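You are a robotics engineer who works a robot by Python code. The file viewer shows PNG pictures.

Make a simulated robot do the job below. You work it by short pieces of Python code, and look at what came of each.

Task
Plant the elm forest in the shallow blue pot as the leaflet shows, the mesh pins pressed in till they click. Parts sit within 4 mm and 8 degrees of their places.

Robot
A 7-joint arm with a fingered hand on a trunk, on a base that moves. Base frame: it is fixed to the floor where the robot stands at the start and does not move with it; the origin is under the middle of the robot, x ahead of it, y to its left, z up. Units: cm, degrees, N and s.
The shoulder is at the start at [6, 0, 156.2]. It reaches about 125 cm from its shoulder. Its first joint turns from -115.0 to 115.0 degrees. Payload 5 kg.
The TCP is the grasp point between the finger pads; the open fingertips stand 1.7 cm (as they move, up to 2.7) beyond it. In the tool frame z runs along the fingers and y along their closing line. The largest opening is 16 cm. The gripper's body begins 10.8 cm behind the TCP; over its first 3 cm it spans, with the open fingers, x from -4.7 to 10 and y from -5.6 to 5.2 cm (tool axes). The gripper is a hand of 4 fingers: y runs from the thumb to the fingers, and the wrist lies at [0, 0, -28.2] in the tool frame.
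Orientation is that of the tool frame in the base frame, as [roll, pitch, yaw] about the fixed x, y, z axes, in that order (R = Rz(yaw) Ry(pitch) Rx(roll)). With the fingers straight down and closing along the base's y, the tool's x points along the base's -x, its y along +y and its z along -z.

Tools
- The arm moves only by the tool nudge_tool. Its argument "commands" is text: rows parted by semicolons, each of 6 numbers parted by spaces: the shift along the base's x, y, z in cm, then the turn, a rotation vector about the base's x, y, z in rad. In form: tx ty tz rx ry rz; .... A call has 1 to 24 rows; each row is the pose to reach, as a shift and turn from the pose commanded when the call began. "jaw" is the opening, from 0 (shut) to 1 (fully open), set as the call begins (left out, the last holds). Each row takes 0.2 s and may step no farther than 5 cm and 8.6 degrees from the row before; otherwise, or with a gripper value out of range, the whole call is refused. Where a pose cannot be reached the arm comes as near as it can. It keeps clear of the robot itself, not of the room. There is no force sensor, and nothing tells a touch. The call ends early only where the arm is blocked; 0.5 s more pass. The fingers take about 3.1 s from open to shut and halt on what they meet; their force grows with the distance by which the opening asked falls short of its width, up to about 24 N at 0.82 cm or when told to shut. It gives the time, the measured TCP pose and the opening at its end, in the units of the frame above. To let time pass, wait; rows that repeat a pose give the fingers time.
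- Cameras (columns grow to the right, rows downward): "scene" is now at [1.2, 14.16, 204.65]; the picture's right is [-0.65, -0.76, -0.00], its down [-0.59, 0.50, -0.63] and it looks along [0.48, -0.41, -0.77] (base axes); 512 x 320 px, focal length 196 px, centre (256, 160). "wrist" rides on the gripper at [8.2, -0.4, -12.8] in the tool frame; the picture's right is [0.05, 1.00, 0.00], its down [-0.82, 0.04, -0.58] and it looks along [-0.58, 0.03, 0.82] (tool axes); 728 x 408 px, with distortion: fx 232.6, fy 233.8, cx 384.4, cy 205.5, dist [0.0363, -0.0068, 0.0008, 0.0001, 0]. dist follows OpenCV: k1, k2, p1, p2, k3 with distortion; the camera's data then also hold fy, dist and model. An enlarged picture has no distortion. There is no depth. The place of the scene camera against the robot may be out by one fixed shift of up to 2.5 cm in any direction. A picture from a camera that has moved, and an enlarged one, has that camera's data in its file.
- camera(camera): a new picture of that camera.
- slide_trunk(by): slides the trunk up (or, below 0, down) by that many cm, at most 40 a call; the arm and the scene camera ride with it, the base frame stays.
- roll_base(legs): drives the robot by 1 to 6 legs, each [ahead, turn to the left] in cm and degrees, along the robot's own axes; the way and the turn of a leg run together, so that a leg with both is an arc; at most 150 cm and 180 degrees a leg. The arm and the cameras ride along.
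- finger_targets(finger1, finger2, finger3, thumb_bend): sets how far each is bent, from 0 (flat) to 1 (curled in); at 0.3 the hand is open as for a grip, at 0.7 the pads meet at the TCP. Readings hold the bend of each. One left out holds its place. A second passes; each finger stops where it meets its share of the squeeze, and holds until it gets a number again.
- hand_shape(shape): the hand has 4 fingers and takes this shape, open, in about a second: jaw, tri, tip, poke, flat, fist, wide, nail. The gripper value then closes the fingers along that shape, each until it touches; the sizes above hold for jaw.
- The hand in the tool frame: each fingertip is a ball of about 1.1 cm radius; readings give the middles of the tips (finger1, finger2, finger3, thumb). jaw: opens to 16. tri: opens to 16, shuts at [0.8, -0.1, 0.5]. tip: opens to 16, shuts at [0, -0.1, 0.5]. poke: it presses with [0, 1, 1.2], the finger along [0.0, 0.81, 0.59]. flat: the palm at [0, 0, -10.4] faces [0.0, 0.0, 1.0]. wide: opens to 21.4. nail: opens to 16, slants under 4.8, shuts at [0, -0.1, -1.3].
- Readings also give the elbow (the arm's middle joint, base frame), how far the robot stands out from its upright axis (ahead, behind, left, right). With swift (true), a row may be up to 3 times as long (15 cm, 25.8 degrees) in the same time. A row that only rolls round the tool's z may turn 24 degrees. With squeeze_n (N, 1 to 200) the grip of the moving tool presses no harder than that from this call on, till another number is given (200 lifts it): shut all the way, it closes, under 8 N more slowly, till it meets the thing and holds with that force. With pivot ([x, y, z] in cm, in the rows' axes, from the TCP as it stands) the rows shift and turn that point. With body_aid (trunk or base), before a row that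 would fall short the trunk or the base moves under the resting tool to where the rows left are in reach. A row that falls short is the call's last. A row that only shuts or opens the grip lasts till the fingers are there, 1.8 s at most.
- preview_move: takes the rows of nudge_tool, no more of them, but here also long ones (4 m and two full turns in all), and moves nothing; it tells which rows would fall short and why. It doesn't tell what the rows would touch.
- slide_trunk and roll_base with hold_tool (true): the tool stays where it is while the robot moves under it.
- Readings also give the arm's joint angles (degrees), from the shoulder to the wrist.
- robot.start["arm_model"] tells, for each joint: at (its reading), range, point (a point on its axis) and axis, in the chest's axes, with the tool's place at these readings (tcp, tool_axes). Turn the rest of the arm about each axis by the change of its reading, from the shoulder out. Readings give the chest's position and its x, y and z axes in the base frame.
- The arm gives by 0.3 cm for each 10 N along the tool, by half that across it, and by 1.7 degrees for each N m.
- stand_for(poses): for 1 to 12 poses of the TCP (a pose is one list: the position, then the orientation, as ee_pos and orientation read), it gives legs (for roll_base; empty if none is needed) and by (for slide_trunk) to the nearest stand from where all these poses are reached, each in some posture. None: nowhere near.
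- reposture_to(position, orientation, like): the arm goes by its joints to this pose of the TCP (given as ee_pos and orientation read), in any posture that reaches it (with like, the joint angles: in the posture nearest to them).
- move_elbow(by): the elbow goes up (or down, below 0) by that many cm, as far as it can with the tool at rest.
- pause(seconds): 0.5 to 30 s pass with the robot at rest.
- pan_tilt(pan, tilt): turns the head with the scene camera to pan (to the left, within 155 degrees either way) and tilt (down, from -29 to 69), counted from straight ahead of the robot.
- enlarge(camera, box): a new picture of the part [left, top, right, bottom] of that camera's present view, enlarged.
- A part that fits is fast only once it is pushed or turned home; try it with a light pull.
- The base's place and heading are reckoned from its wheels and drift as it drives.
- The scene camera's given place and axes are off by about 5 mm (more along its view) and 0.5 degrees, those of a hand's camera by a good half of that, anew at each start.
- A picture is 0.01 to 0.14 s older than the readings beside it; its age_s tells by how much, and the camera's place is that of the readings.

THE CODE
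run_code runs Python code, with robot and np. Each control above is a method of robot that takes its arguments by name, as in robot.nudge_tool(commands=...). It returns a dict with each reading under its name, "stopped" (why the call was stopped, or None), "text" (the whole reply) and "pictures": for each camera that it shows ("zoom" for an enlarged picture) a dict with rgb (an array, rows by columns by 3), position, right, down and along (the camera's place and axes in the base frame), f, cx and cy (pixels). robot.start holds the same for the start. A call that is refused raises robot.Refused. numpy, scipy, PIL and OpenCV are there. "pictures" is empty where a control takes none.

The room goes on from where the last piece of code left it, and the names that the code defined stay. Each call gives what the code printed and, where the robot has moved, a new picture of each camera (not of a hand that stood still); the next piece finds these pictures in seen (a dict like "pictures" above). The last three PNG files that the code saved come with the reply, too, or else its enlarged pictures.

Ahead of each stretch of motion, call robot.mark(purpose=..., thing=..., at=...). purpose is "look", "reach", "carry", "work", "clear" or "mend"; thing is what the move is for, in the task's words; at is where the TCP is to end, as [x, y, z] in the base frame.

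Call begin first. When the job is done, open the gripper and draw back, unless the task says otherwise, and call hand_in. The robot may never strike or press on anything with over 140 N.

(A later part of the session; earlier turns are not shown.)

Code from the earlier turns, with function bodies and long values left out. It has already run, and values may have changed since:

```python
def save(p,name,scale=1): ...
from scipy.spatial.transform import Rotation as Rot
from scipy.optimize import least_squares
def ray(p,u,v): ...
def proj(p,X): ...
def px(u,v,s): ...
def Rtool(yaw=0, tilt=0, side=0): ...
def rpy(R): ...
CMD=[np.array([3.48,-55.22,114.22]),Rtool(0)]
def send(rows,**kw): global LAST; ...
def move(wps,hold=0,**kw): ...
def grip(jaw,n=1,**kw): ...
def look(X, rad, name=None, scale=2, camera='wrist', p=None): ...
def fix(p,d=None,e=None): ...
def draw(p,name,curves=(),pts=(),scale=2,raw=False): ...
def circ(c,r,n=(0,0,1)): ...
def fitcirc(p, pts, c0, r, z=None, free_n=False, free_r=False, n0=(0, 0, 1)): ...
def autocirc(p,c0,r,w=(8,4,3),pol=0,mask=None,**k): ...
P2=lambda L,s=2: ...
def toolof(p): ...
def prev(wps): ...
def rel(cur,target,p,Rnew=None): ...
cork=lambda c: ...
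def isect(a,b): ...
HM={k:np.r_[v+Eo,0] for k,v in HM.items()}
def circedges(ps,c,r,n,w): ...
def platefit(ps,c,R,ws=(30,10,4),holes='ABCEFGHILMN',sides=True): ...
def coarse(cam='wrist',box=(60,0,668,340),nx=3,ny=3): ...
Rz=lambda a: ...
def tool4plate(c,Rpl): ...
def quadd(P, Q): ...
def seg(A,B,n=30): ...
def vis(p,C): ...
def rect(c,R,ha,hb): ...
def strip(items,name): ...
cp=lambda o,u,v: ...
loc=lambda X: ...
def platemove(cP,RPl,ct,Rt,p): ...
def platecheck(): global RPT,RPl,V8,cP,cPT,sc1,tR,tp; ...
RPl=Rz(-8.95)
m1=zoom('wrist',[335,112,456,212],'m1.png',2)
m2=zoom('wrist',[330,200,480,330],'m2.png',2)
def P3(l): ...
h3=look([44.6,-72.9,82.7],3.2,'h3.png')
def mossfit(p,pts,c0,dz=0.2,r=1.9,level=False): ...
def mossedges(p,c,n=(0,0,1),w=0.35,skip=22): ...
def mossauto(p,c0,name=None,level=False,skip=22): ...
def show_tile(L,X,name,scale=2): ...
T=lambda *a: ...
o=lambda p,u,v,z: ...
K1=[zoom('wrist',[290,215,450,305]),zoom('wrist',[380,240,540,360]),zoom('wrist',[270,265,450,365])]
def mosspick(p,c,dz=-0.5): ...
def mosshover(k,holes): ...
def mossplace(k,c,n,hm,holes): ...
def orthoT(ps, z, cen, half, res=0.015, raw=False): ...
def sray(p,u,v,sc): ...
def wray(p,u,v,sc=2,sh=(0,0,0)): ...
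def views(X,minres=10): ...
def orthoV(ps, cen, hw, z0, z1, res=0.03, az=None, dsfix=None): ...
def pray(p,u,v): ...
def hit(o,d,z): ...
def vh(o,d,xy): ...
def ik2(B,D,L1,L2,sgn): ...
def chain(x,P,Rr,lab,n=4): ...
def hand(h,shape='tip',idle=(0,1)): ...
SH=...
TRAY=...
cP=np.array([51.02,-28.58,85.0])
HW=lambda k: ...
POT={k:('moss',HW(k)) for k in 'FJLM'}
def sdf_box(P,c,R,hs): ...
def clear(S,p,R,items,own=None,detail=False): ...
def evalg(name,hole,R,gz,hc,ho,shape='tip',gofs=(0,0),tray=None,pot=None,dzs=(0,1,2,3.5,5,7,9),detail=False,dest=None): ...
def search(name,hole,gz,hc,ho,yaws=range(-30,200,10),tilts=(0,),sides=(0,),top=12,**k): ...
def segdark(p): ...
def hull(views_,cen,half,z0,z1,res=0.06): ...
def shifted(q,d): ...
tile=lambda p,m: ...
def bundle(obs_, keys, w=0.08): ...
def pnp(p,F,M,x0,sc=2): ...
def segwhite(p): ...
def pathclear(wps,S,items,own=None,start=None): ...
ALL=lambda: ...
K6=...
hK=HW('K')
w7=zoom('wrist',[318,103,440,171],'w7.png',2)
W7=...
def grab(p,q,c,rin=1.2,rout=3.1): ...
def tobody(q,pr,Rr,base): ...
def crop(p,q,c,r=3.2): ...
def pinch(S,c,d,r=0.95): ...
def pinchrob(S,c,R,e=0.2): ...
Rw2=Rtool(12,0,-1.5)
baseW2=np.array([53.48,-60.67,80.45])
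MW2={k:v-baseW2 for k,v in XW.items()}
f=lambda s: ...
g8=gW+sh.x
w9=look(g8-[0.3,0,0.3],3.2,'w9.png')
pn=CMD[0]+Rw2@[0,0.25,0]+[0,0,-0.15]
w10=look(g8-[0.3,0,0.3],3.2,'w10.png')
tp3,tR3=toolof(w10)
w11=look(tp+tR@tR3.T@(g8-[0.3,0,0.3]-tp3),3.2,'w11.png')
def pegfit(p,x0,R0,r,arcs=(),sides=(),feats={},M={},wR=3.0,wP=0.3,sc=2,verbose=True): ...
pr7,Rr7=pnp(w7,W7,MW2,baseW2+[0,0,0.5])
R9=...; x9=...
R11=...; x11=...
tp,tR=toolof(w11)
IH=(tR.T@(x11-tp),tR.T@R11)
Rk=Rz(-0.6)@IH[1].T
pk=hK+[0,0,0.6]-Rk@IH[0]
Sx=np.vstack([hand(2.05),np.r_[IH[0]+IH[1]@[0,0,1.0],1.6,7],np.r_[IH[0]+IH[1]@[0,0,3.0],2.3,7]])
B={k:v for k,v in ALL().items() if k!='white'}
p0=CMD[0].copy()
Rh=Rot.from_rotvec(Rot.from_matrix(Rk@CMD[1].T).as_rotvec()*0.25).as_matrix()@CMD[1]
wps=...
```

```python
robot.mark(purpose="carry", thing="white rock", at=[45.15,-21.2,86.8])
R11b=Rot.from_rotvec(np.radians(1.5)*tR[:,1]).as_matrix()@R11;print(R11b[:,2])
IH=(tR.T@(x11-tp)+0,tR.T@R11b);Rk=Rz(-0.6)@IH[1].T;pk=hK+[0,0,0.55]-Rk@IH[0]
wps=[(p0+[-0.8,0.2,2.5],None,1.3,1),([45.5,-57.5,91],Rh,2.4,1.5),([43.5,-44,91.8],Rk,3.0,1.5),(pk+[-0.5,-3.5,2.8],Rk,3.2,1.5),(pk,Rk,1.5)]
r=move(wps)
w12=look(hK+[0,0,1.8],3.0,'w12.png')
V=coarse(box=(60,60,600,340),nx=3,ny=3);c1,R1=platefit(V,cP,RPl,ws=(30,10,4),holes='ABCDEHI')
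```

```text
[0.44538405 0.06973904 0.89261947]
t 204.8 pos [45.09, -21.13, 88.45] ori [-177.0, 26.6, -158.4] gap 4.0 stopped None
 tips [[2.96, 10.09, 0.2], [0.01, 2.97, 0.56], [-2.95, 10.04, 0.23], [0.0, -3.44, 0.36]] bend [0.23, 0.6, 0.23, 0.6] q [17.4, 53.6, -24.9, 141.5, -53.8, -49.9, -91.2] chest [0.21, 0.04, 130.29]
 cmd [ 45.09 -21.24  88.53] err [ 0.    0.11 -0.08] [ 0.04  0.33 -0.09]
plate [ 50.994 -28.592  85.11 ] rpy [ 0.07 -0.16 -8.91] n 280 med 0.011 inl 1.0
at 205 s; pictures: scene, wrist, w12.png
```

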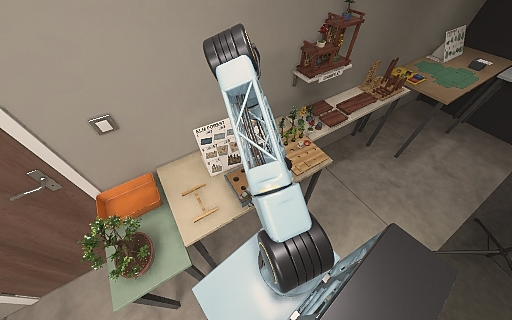

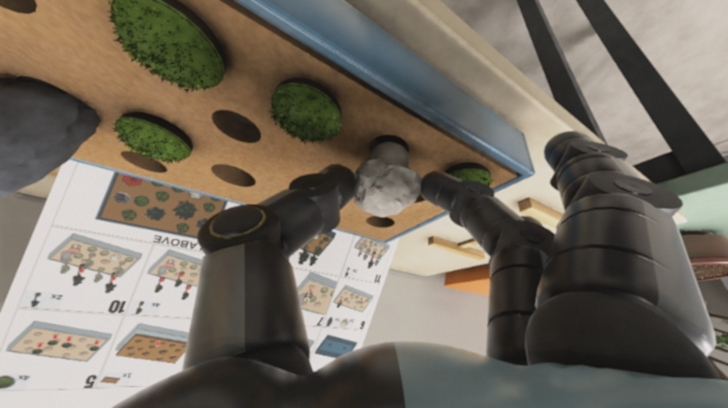

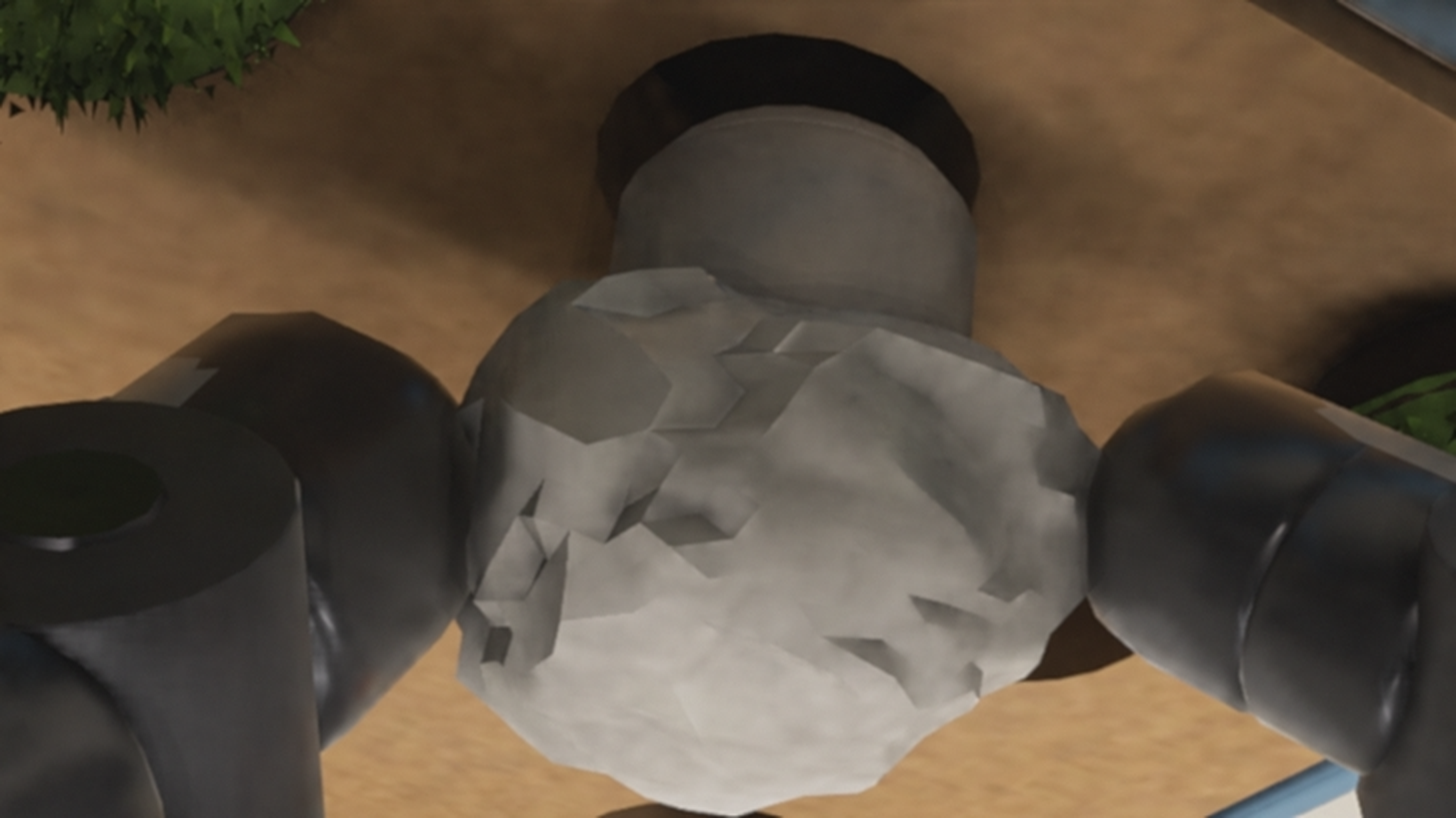

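```python
tp,tR=toolof(w12)
xp=tp+tR@IH[0];Rp_=tR@IH[1];print('pred',xp)
x12,R12=pegfit(w12,xp,Rp_,1.33,arcs=[(0.2,[(620,208),(648,165),(715,128),(760,118),(810,119),(865,132),(935,168),(972,212)])],sides=[(617,230),(613,262),(974,250),(972,325)],feats=dict(p8=(568,532),p11=(547,561),p7=(711,624),p10=(504,662),p5=(480,663),p3=(560,622)),M=MW2,wP=0.5)
hm=c1+R1@HM['K'];print('hole',hm)
print(autocirc(w12,hm,1.42,z=hm[2],w=(8,4),pol=1,free_r=True,mask=lambda d:d@tR[:,0]>-0.1))
c9,_,rr,e=fitcirc(w9,P2([(622,125),(655,70),(710,28),(760,7),(820,4),(880,18),(935,50),(972,95),(991,150),(990,205)]),[53.6,-60.7,81.65],1.53,z=81.65,free_r=True);print('tray hole',c9,rr)
for h in (0,0.2,0.4):
    C=circ(x9+h*R9[:,2],1.33 if h else 1.2,R9[:,2]);dd=np.linalg.norm(C[:,:2]-c9[:2],axis=1);print(h,dd.max().round(2),C[dd.argmax(),2].round(2),C[:,2].min().round(2))
draw(w12,'a.png',[circ(x12+0.2*R12[:,2],1.33,R12[:,2]),circ(x12+1.8*R12[:,2],1.33,R12[:,2]),circ(hm,1.42)],[x12+R12@v for v in MW2.values()])
s7=look(hK+[0,0,2],7,'s7.png',camera='scene')
```

```text
pred [ 45.24433231 -21.26947233  85.51147262]
peg [ 45.234 -21.295  85.571] d [-0.01 -0.03  0.06] axis [-0.03  -0.013  0.999] rpy [ 0.7 -1.7 -0.3] res 1.25
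hole [ 45.22635124 -21.40746599  85.09871131]
(array([ 45.23111782, -21.4107337 ,  85.09871131]), array([0., 0., 1.]), np.float64(1.4369878119471549), np.float64(0.004815483039602331))
tray hole [ 53.59851256 -60.74950059  81.65      ] 1.541964956484524
0 1.48 81.53 80.66
0.2 1.55 81.67 80.78
0.4 1.51 81.72 80.96
at 205 s; pictures: a.png, s7.png
```

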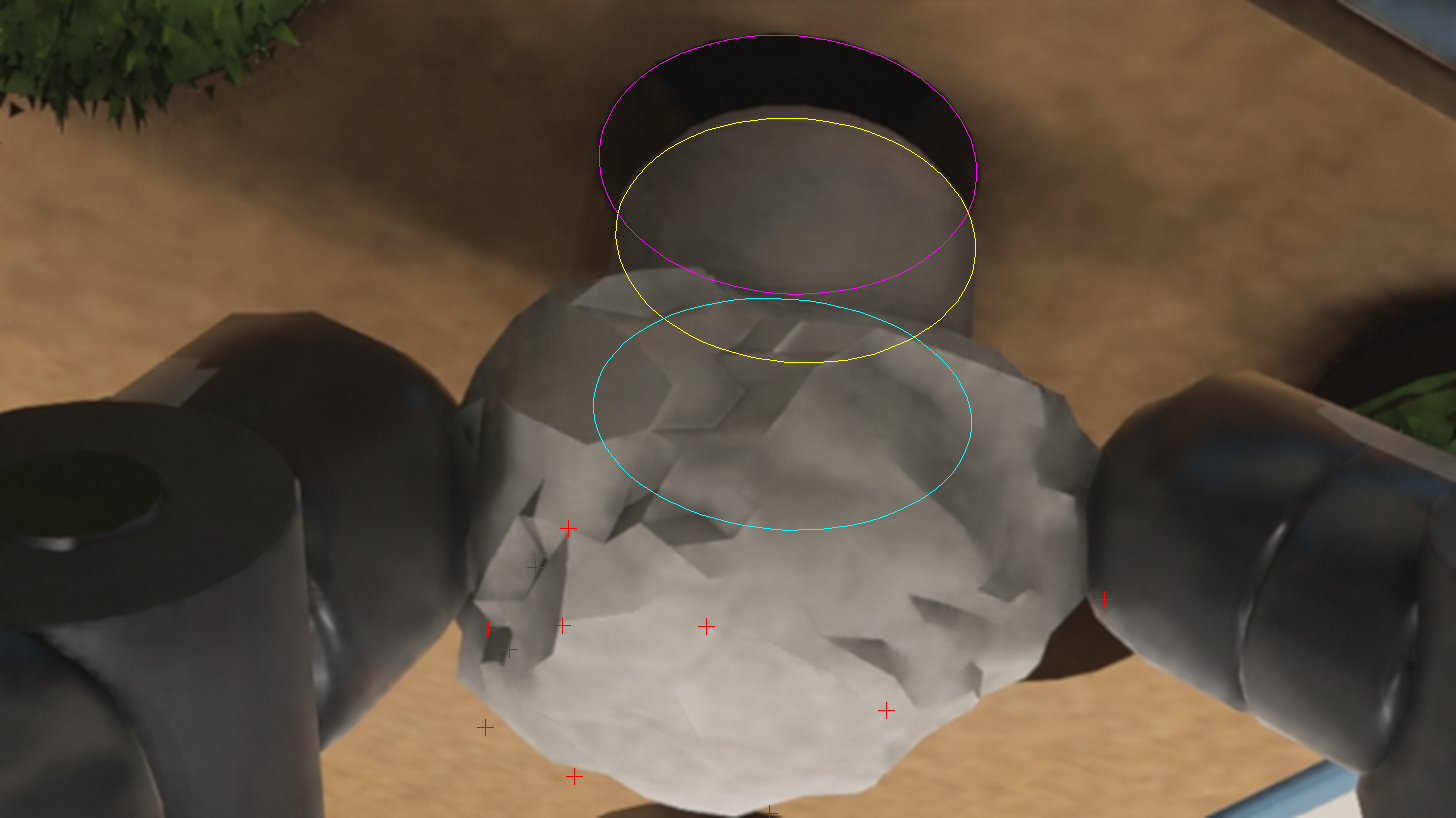

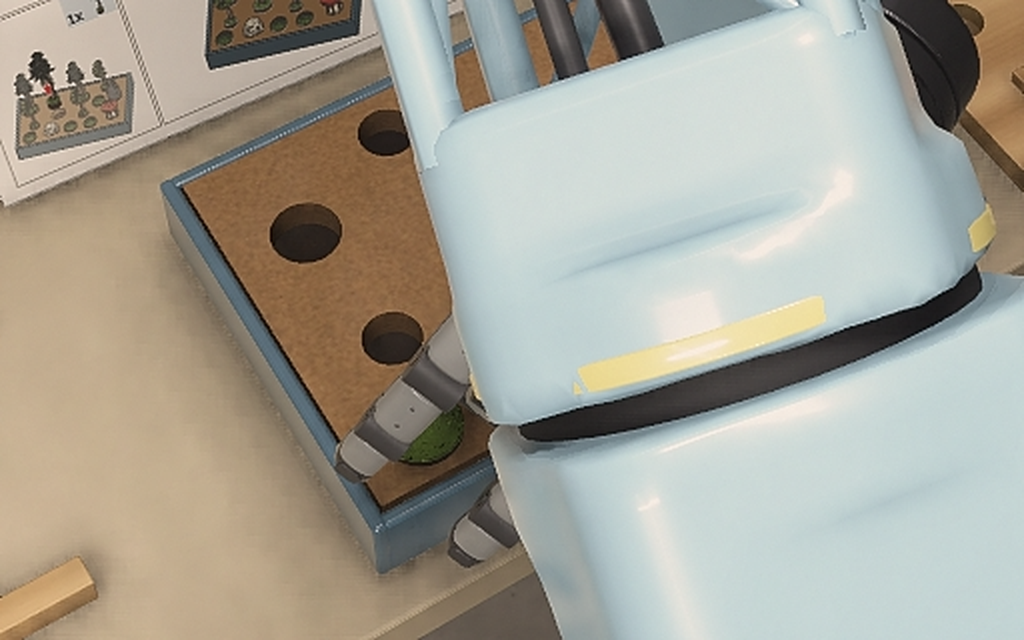

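```python
p0=CMD[0].copy()
r=move([(p0+[0.0,-0.115,-0.25],None,0.3),(p0+[0.0,-0.115,-1.6],None,0.45)])
tp,tR=toolof(robot.camera(camera='wrist')['pictures']['wrist'])
w13=look(hK+[0,0,0.8],3.0,'w13.png')
```

```text
t 206.0 pos [45.06, -21.35, 87.07] ori [-176.7, 27.0, -158.2] gap 4.07 stopped None
 tips [[2.96, 10.09, 0.2], [0.01, 2.97, 0.56], [-2.95, 10.04, 0.23], [0.0, -3.44, 0.36]] bend [0.23, 0.6, 0.23, 0.6] q [17.7, 56.0, -24.5, 140.7, -52.2, -51.5, -92.6] chest [0.17, 0.04, 130.3]
 cmd [ 45.09 -21.36  86.93] err [-0.03  0.01  0.14] [-0.06 -0.14 -0.03]
at 206 s; pictures: scene, wrist, w13.png
```

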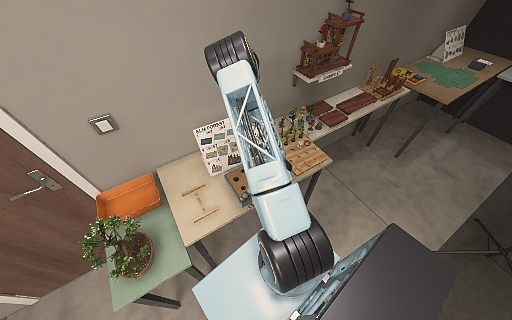

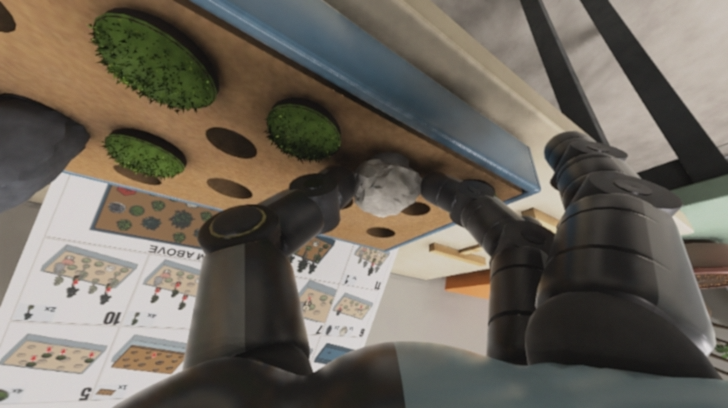

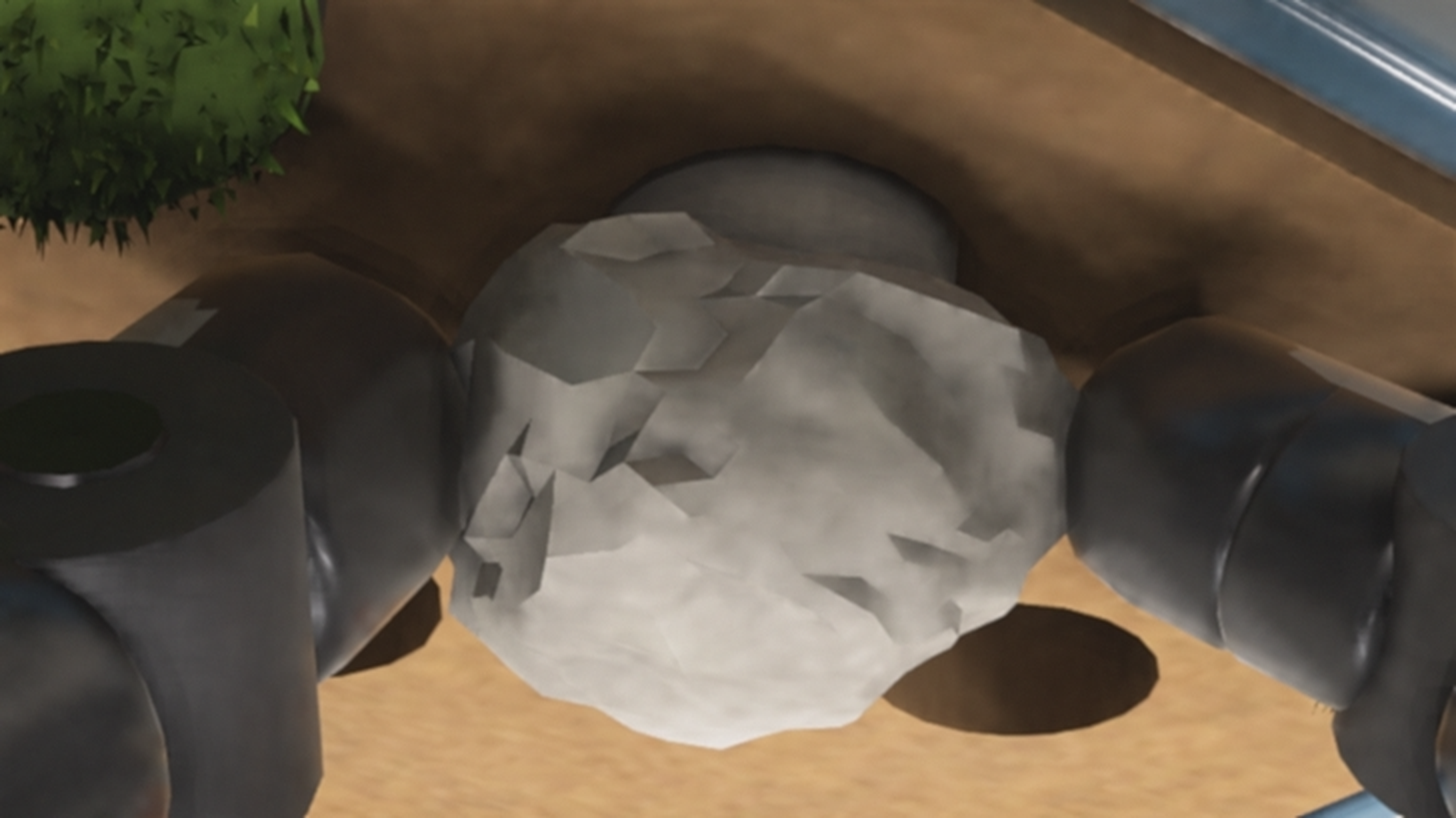

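```python
robot.mark(purpose="clear", thing="white rock", at=[44.5,-21.6,92])
r=grip(0.33)
w14=look(hK+[0,0,0.8],3.0,'w14.png')
V=coarse(box=(60,60,600,340),nx=3,ny=3);c1,R1=platefit(V,cP,RPl,ws=(30,10,4),holes='ABCDEHI')
```

```text
t 207.7 pos [45.02, -21.58, 87.01] ori [-177.1, 27.2, -158.3] gap 5.4 stopped None
 tips [[2.97, 12.46, -1.39], [0.11, 3.54, 0.62], [-2.97, 12.36, -1.53], [-0.03, -3.97, 0.37]] bend [0.02, 0.57, 0.02, 0.56] q [18.0, 56.0, -24.5, 140.5, -52.7, -51.4, -92.3] chest [0.17, 0.02, 130.3]
 cmd [ 45.09 -21.36  86.93] err [-0.07 -0.22  0.08] [ 0.34 -0.2   0.06]
plate [ 51.031 -28.55   85.067] rpy [ 0.03 -0.08 -8.91] n 361 med 0.01 inl 0.99
at 208 s; pictures: scene, wrist, w14.png
```

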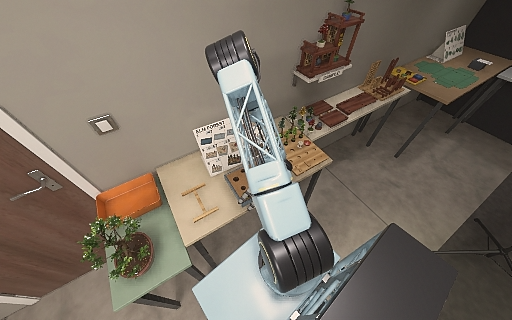

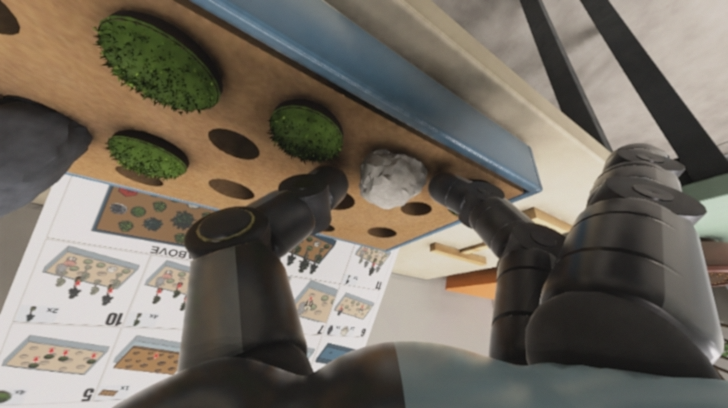

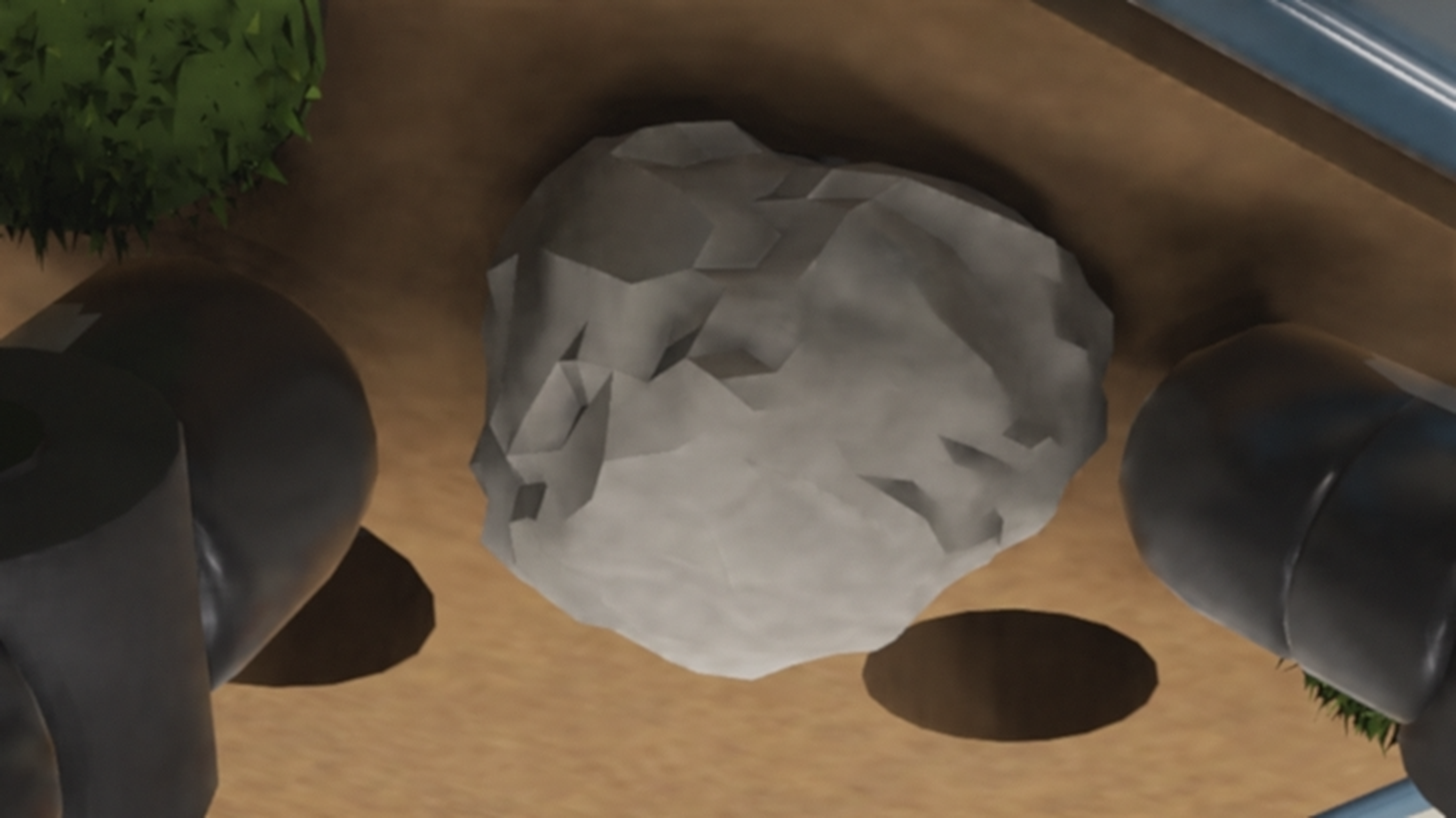

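```python
W14=dict(p8=(611,374),p11=(586,405),p7=(748,461),p3=(604,460),p10=(537,519),p2=(515,566),p4=(1107,441))
hm=c1+R1@HM['K']
x14,R14=pegfit(w14,hm-[0,0,1.8],Rz(-0.6),1.33,feats=W14,M=MW2,wR=5,wP=0.2)
del TRAY['white'];POT['K']=('white',HW('K')-[0,0,0.6])
save(K6[0],'a.png',2);save(K6[1],'b.png',2)
```

```text
peg [ 45.166 -21.352  83.274] d [-0.1   0.01  0.01] axis [-0.024  0.015  1.   ] rpy [-0.8 -1.4 -1.7] res 1.32
at 208 s; pictures: a.png, b.png
```

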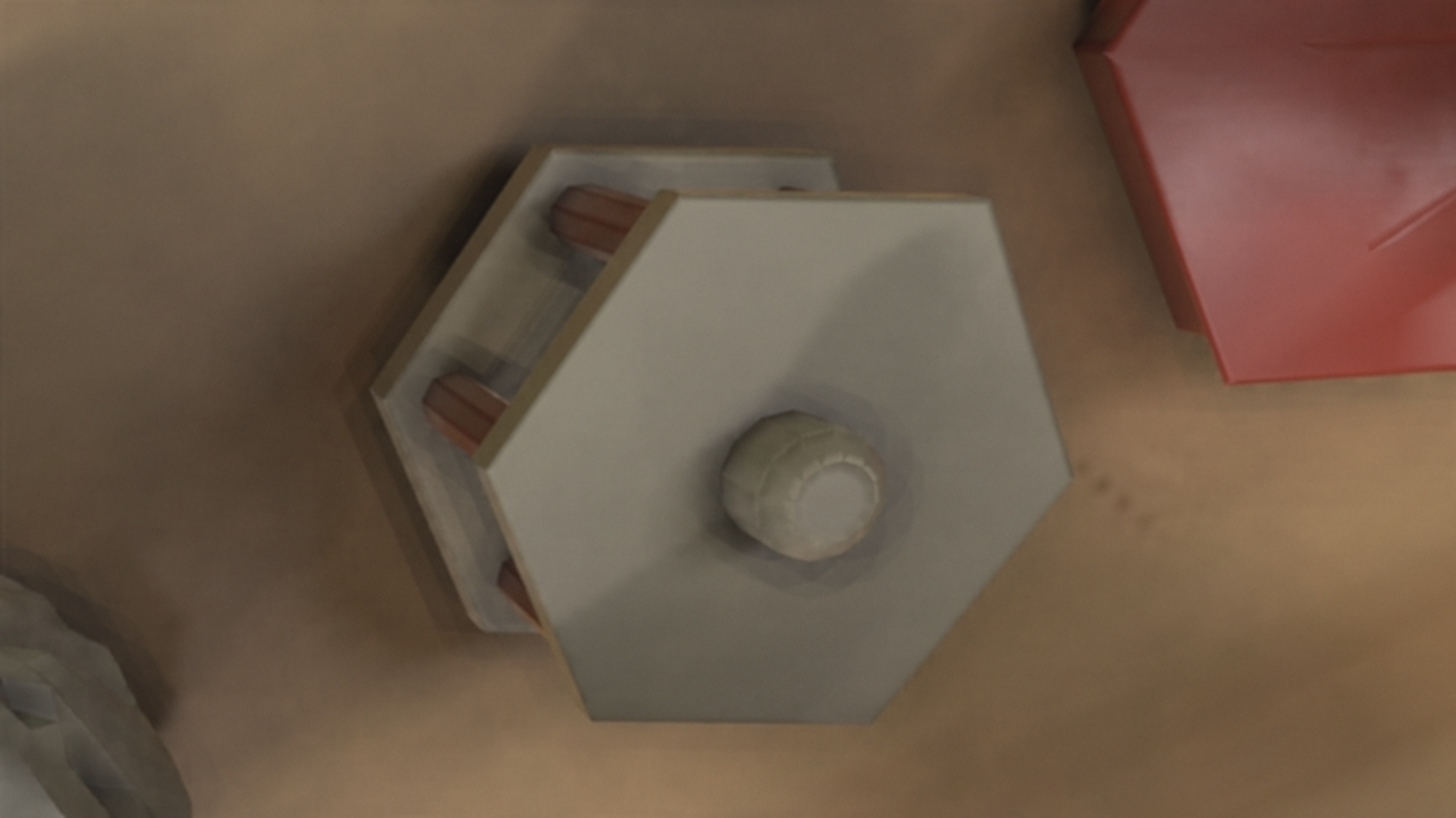

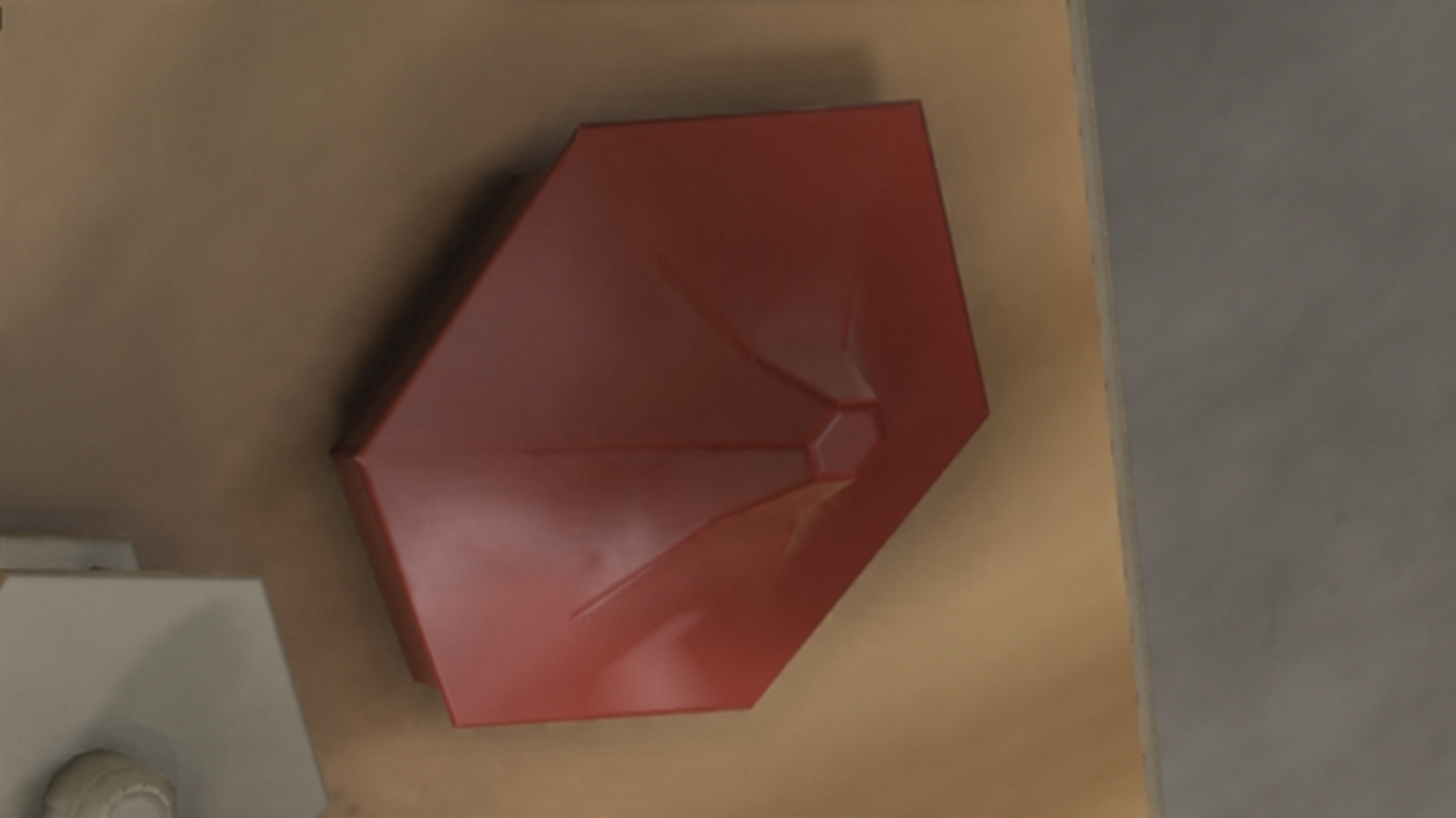

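```python
def hexv(c,R_,z,k,Rm=np.eye(3)):
    a=np.radians(60*k);return np.array(c)+Rm@np.array([R_*np.cos(a),R_*np.sin(a),z])
def hexfit(obs_,rings0,c0,yaw0,w=0.08):
    # obs_: (picture,{ring:[px]}) ; rings0: {ring:(R,z)} ; vertex indices by nearest
    names=list(rings0);x0=np.r_[c0[:2],yaw0,np.ravel([rings0[k] for k in names]),np.zeros(3*len(obs_))]
    def model(x,ring): i=3+2*names.index(ring);return np.array([hexv([x[0],x[1],0],x[i],x[i+1],k,Rz(x[2])) for k in range(6)])
    IDX=[{r_:[int(np.linalg.norm(proj(fix(p),model(x0,r_))-px(*uv,2),axis=1).argmin()) for uv in L] for r_,L in F.items()} for p,F in obs_]
    def f(x):
        S=x[3+2*len(names):].reshape(-1,3);o=[]
        for (p,F),I,s in zip(obs_,IDX,S):
            for r_,L in F.items(): o+=list(((proj(fix(p),model(x,r_)[I[r_]]+s)-np.array([px(*uv,2) for uv in L]))/0.6).ravel())
        return np.r_[o,S.ravel()/w]
    s=least_squares(f,x0,loss='soft_l1');x=s.x
    print('c',x[:2].round(2),'yaw',x[2].round(1),{k:x[3+2*i:5+2*i].round(2) for i,k in enumerate(names)},'shifts',x[3+2*len(names):].round(2),'res',np.abs(s.fun).mean().round(2));return x
xl=hexfit([(K6[0],dict(t=[(491,470),(677,197),(989,201),(1072,478),(873,722),(592,719)],b=[(382,400),(551,153),(829,156),(486,631)])),
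 (K1[0],dict(t=[(217,560),(311,416),(566,405),(696,540),(592,671),(363,682)],tb=[(317,377),(570,368),(697,505)],b=[(262,311),(352,163),(586,156),(706,296)],bb=[(356,124),(587,118),(708,263)])),
 (m2,dict(t=[(448,268),(530,200),(638,213),(671,297),(596,358),(484,347)]))],dict(t=(1.9,85.4),tb=(1.9,85),b=(2.1,82.8),bb=(2.1,82.3)),[52.55,-67.2],-8)
xr=hexfit([(K6[1],dict(t=[(362,456),(580,127),(920,100),(989,413),(752,708),(454,727)],b=[(331,455),(516,176),(420,682)],f=[(815,446),(838,410),(874,408),(855,477),(820,476)])),
 (m1,dict(t=[(138,503),(370,527),(461,698)],b=[(163,481),(360,501)])),(h3,dict(t=[(157,660),(474,686)],b=[(190,607),(461,626)]))],dict(t=(2.7,82.6),b=(2.42,81.65),f=(0.3,84.2)),[51.35,-73.13],-3.5)
```

```text
c [ 52.57 -67.25] yaw -8.0 {'t': array([ 1.89, 85.59]), 'tb': array([ 1.9 , 85.22]), 'b': array([ 1.98, 82.89]), 'bb': array([ 2.  , 82.42])} shifts [-0.01 -0.    0.    0.02  0.03 -0.   -0.01 -0.02  0.  ] res 0.95
c [ 51.26 -73.18] yaw -3.6 {'t': array([ 2.67, 82.79]), 'b': array([ 2.39, 81.74]), 'f': array([ 0.3 , 84.47])} shifts [-0.02  0.02  0.09  0.03  0.03 -0.03 -0.01 -0.06 -0.03] res 3.41
at 208 s; pictures: none, as the robot has not moved
```

```python
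SH['lantern']=[(1.95,0,1.3,0),(1.8,1.3,4.0,0),(0.45,4.0,5.0,0)];SH['roof']=[(2.45,0,1.15,0),(1.2,1.15,1.8,0),(0.5,1.8,2.8,0)]
TRAY['lantern']=('lantern',[52.57,-67.25,81.65]);TRAY['roof']=('roof',[51.26,-73.18,81.65])
for t in (0,8):
    for s in (0,-4):
        print(t,s,evalg('lantern','N',Rtool(-8,t,s),2.75,1.4,2.3,dest=HW('N')-[0,0,0.6],detail=True))
```

```text
pick open [(0.49, 'roof', 1), (1.0, 'lantern', 1), (1.28, 's2', 3), (1.61, 'tray', 2)]
 pick shut [(0.1, 'lantern', 1), (0.77, 'roof', 1), (0.92, 's2', 3), (1.61, 'tray', 2)]
 place open [(0.95, 'M', 2), (1.0, 'lantern', 1), (1.01, 'pot', 2), (1.76, 'L', 3)]
 place shut [(0.1, 'lantern', 1), (0.89, 'L', 3), (1.01, 'pot', 2), (1.33, 'M', 3)]
0 0 (0.49, 0.89, 0.1)
 pick open [(0.7, 'roof', 1), (0.92, 'lantern', 1), (1.18, 's2', 3), (1.37, 'tray', 2)]
 pick shut [(0.02, 'lantern', 1), (0.86, 's2', 3), (0.94, 'roof', 1), (1.25, 'tray', 3)]
 place open [(0.77, 'pot', 2), (0.79, 'M', 2), (0.9, 'L', 3), (0.92, 'lantern', 1)]
 place shut [(0.02, 'lantern', 1), (0.41, 'L', 3), (0.65, 'pot', 3), (0.95, 'M', 3)]
0 -4 (0.7, 0.41, 0.02)
 pick open [(0.49, 'roof', 1), (1.0, 'lantern', 1), (1.61, 'tray', 2), (2.02, 's1', 3)]
 pick shut [(0.1, 'lantern', 1), (0.77, 'roof', 1), (1.54, 'tray', 3), (1.73, 's2', 3)]
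 place open [(0.96, 'M', 2), (1.0, 'lantern', 1), (1.01, 'pot', 2), (1.4, 'L', 3)]
 place shut [(0.1, 'lantern', 1), (0.59, 'L', 3), (0.94, 'pot', 3), (1.09, 'M', 3)]
8 0 (0.49, 0.59, 0.1)
 pick open [(0.69, 'roof', 1), (0.92, 'lantern', 1), (1.37, 'tray', 2), (2.15, 's1', 3)]
 pick shut [(0.03, 'lantern', 1), (0.84, 'tray', 3), (0.93, 'roof', 1), (1.72, 's2', 3)]
 place open [(0.54, 'L', 3), (0.77, 'pot', 2), (0.78, 'M', 2), (0.92, 'lantern', 1)]
 place shut [(0.03, 'lantern', 1), (0.18, 'L', 3), (0.24, 'pot', 3), (0.79, 'M', 3)]
8 -4 (0.69, 0.18, 0.03)
at 208 s; pictures: none, as the robot has not moved
```

```python
Rl=Rtool(-8,0,0);p0=CMD[0].copy()
gl=np.array([52.57,-67.25,84.35]);pt=gl-Rl@[0,-0.15,0.48]
wps=[(p0+[0,0,3.4],None,1.7,0.8),([44.3,-29,93],Rtool(16,18,0),3.6,1.5),([46,-54,93.5],Rtool(-4,3,0),4.8,1.5),(pt+[-1,2,6.5],Rl,4.0,1.2),(pt+[0,0,3.3],Rl,2.0)]
pathclear(wps,hand(2.65,'tip',(0,)),ALL());t=prev(wps)
```

```text
15 rows [('K', (0.47, 1, 0)), ('G', (1.15, 3, 10)), ('s1', (1.32, 3, 14)), ('lantern', (2.78, 1, 13)), ('L', (4.93, 2, 4))]
15 every row is in reach
fingertips at the last pose, as now bent (base frame): [[51.3, -54.4, 89.5], [53.1, -63.6, 87.5], [57.3, -55.3, 89.5], [52.0, -71.1, 87.7]]
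at 208 s; pictures: scene, wrist
```

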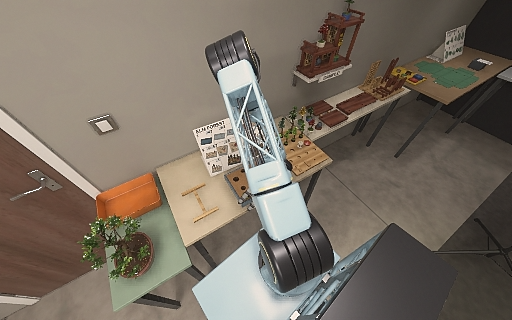

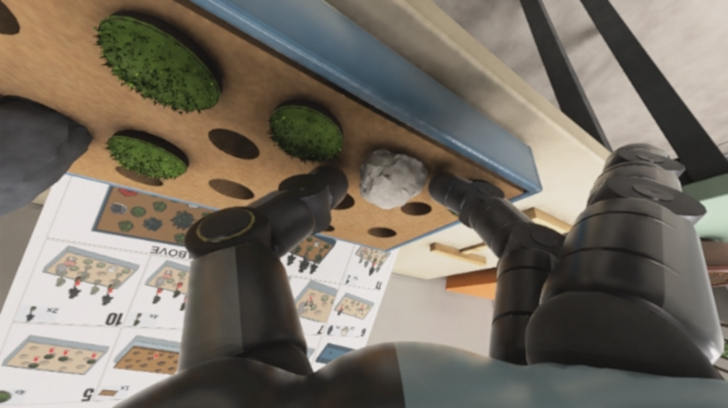

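```python
wps=[(p0+[0,0.1,3.4],None,1.7,0.8),([44.0,-29,93.5],Rtool(16,18,0),3.6,1.5),([45.5,-54,94.2],Rtool(-4,3,0),4.8,1.5),(pt+[-1.3,2,6.5],Rl,4.0,1.2),(pt+[0,0,3.3],Rl,2.0)]
robot.mark(purpose="reach", thing="lantern", at=[float(v) for v in pt.round(2)])
r=move(wps)
l1=look([52.57,-67.25,84.0],3.2,'l1.png');print(toolof(l1)[0])
```

```text
t 211.2 pos [52.69, -67.35, 88.04] ori [179.9, -0.1, 172.0] gap 5.48 stopped None
 tips [[3.02, 12.46, -1.56], [-0.02, 3.66, 0.49], [-3.01, 12.49, -1.55], [-0.03, -3.97, 0.37]] bend [0.01, 0.57, 0.01, 0.56] q [30.5, 76.0, -47.2, 71.4, -121.9, -56.8, 11.5] chest [0.18, 0.01, 130.3]
 cmd [ 52.59 -67.1   88.13] err [ 0.1  -0.25 -0.09] [ 0.11  0.09 -0.  ]
[ 52.69912696 -67.16160662  88.11273097]
at 211 s; pictures: scene, wrist, l1.png
```

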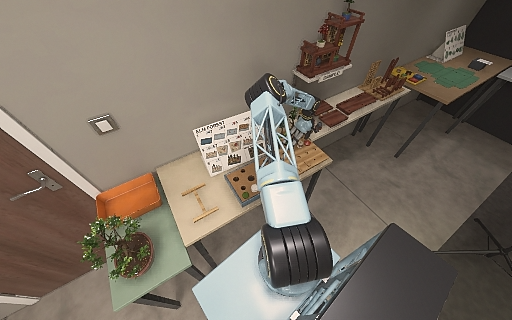

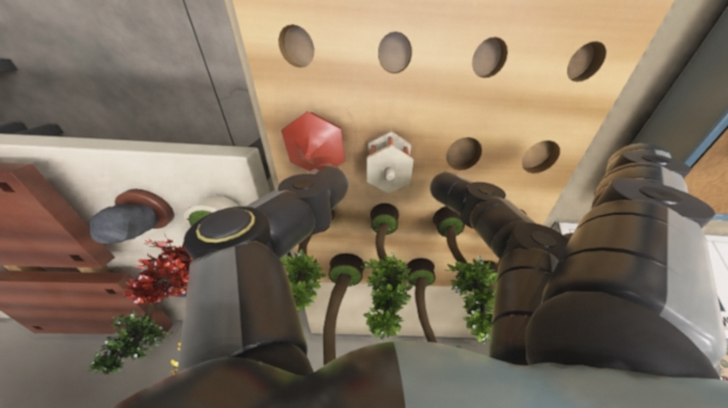

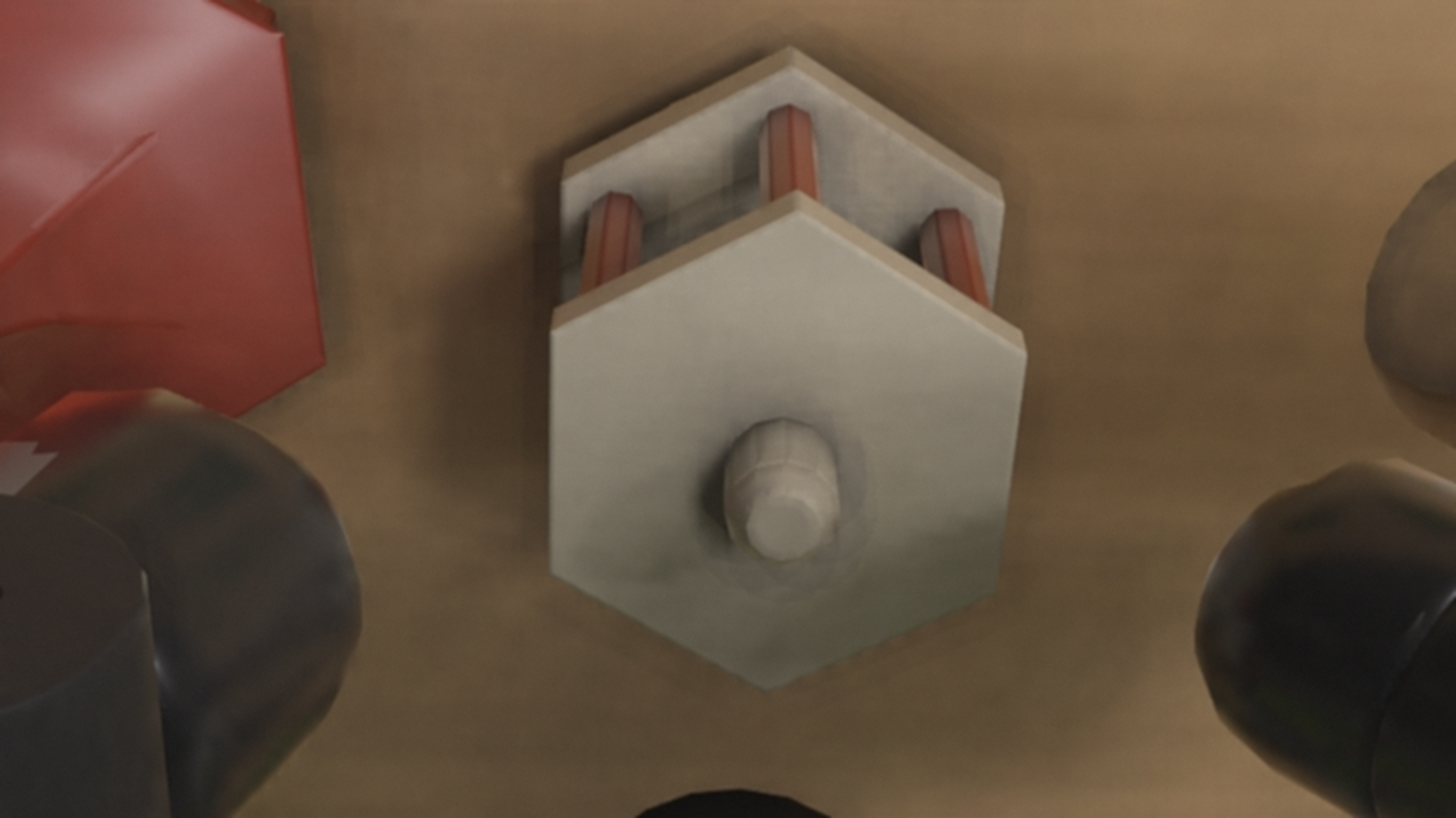

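```python
K7=coarse(box=(250,90,520,350),nx=2,ny=3)
ML={**{'t%d'%k:hexv([0,0,0],1.89,5.14,k) for k in range(6)},**{'b%d'%k:hexv([0,0,0],1.99,2.44,k) for k in range(6)},**{'bb%d'%k:hexv([0,0,0],2.0,1.97,k) for k in range(6)}}
FL=dict(t3=(798,213),t2=(1026,354),t1=(996,592),t0=(770,690),t5=(551,574),t4=(551,332),b3=(793,65),b2=(1003,203),b4=(561,181),bb3=(793,46),bb2=(1000,182),bb4=(564,160))
xL,RL_=pegfit(l1,np.array([52.57,-67.25,80.45]),Rz(-8),1.33,feats=FL,M=ML,wR=10,wP=1)
gl=xL+RL_@[0,0,3.85]
pn,Rn=rel(toolof(l1)[0],gl-Rl@[0,-0.15,0.48],l1);print(pn)
r=move([(pn+[0,0,1.6],None,1.0),(pn,None,0.8)],jaw=0.28)
l2=look(gl,3.2)
r=grip(0.0,n=3,squeeze_n=5)
l3=look(gl,3.2,'l3.png');print(toolof(l3)[0])
```

```text
peg [ 52.672 -67.214  80.441] d [ 0.1   0.04 -0.01] axis [-0.001  0.002  1.   ] rpy [-0.1 -0.1 -8. ] res 0.28
[ 52.58209182 -66.99568933  84.78821936]
t 212.5 pos [52.56, -67.08, 84.87] ori [-179.7, 0.1, 172.0] gap 4.33 stopped None
 tips [[2.95, 12.11, -1.14], [0.0, 3.0, 0.56], [-2.97, 12.08, -1.03], [-0.03, -3.39, 0.42]] bend [0.04, 0.6, 0.04, 0.59] q [31.0, 78.3, -46.3, 70.5, -120.5, -55.0, 11.0] chest [0.2, -0.0, 130.29]
 cmd [ 52.58 -67.    84.79] err [-0.02 -0.08  0.08] [-0.31 -0.06 -0.  ]
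t 214.3 pos [52.55, -67.06, 84.86] ori [-179.7, 0.1, 172.0] gap 2.6 stopped None
 tips [[2.99, 10.71, -0.06], [-0.03, 2.2, 0.57], [-3.05, 10.64, -0.07], [0.06, -2.48, 0.38]] bend [0.15, 0.64, 0.15, 0.63] q [31.0, 78.3, -46.3, 70.6, -120.5, -55.0, 10.9] chest [0.19, -0.0, 130.29]
 cmd [ 52.58 -67.    84.79] err [-0.03 -0.06  0.07] [-0.31 -0.06 -0.  ]
[ 52.56751032 -67.07094982  84.75962928]
at 214 s; pictures: scene, wrist, l3.png
```

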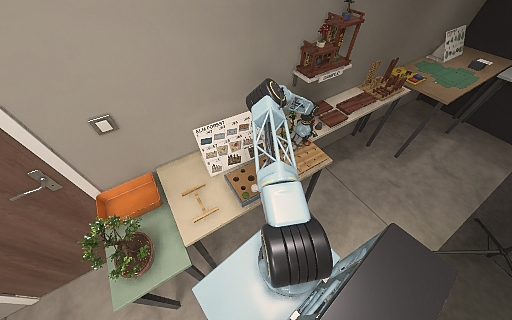

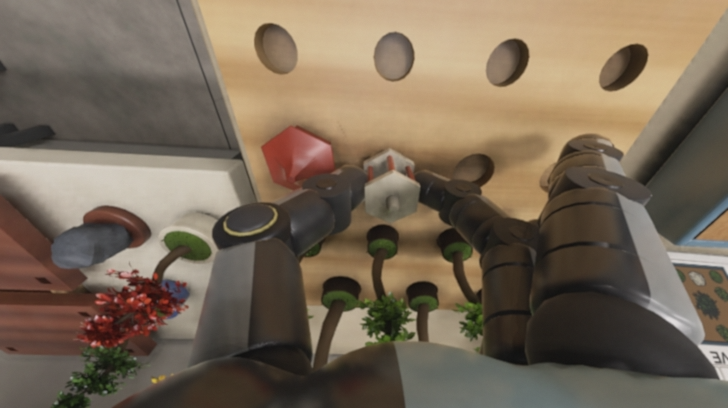

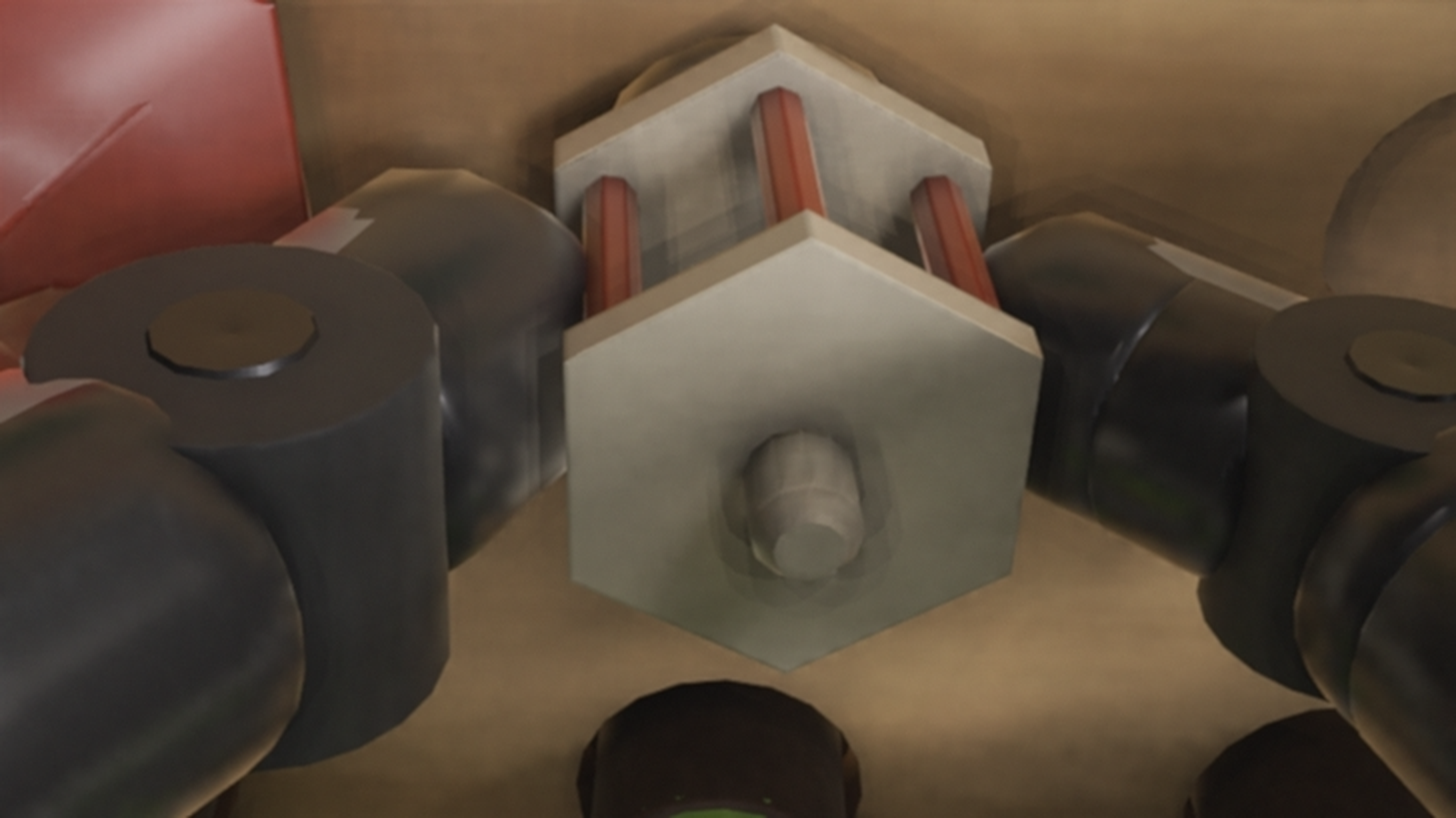

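```python
hN=HW('N');print(hN)
FL3=dict(t3=(808,237),t2=(1042,359),t1=(1013,573),t0=(787,671),t5=(571,580),t4=(564,362),b3=(778,50),b2=(991,167),b4=(555,170),bb3=(775,24),bb2=(983,141),bb4=(555,141))
x3,R3=pegfit(l3,xL,Rz(-8),1.33,feats=FL3,M=ML,wR=10,wP=1)
robot.mark(purpose="carry", thing="lantern", at=[float(hN[0]),float(hN[1]),87.6])
tp3,tR3=toolof(l3);p0=CMD[0].copy()
r=move([(p0+[0,0,1.4],None,0.47),(p0+[-0.3,0,4.0],None,1.3)])
tp,tR=toolof(robot.camera(camera='wrist')['pictures']['wrist'])
l4=look(tp+tR@tR3.T@(gl-tp3),3.2,'l4.png')
```

```text
[ 43.37804136 -39.68055539  85.        ]
peg [ 52.479 -67.333  80.642] d [-0.19 -0.12  0.2 ] axis [0.037 0.061 0.997] rpy [-3.7  1.7 -6.7] res 0.24
t 215.8 pos [52.34, -66.94, 88.7] ori [-179.8, 0.2, 172.0] gap 2.6 stopped None
 tips [[2.98, 11.0, -0.3], [-0.03, 2.2, 0.57], [-3.01, 10.99, -0.31], [0.06, -2.48, 0.38]] bend [0.13, 0.64, 0.13, 0.63] q [30.5, 74.6, -46.6, 72.8, -122.6, -56.2, 11.0] chest [0.0, -0.14, 130.28]
 cmd [ 52.28 -67.    88.79] err [ 0.06  0.06 -0.09] [-0.23 -0.17 -0.  ]
at 216 s; pictures: scene, wrist, l4.png
```

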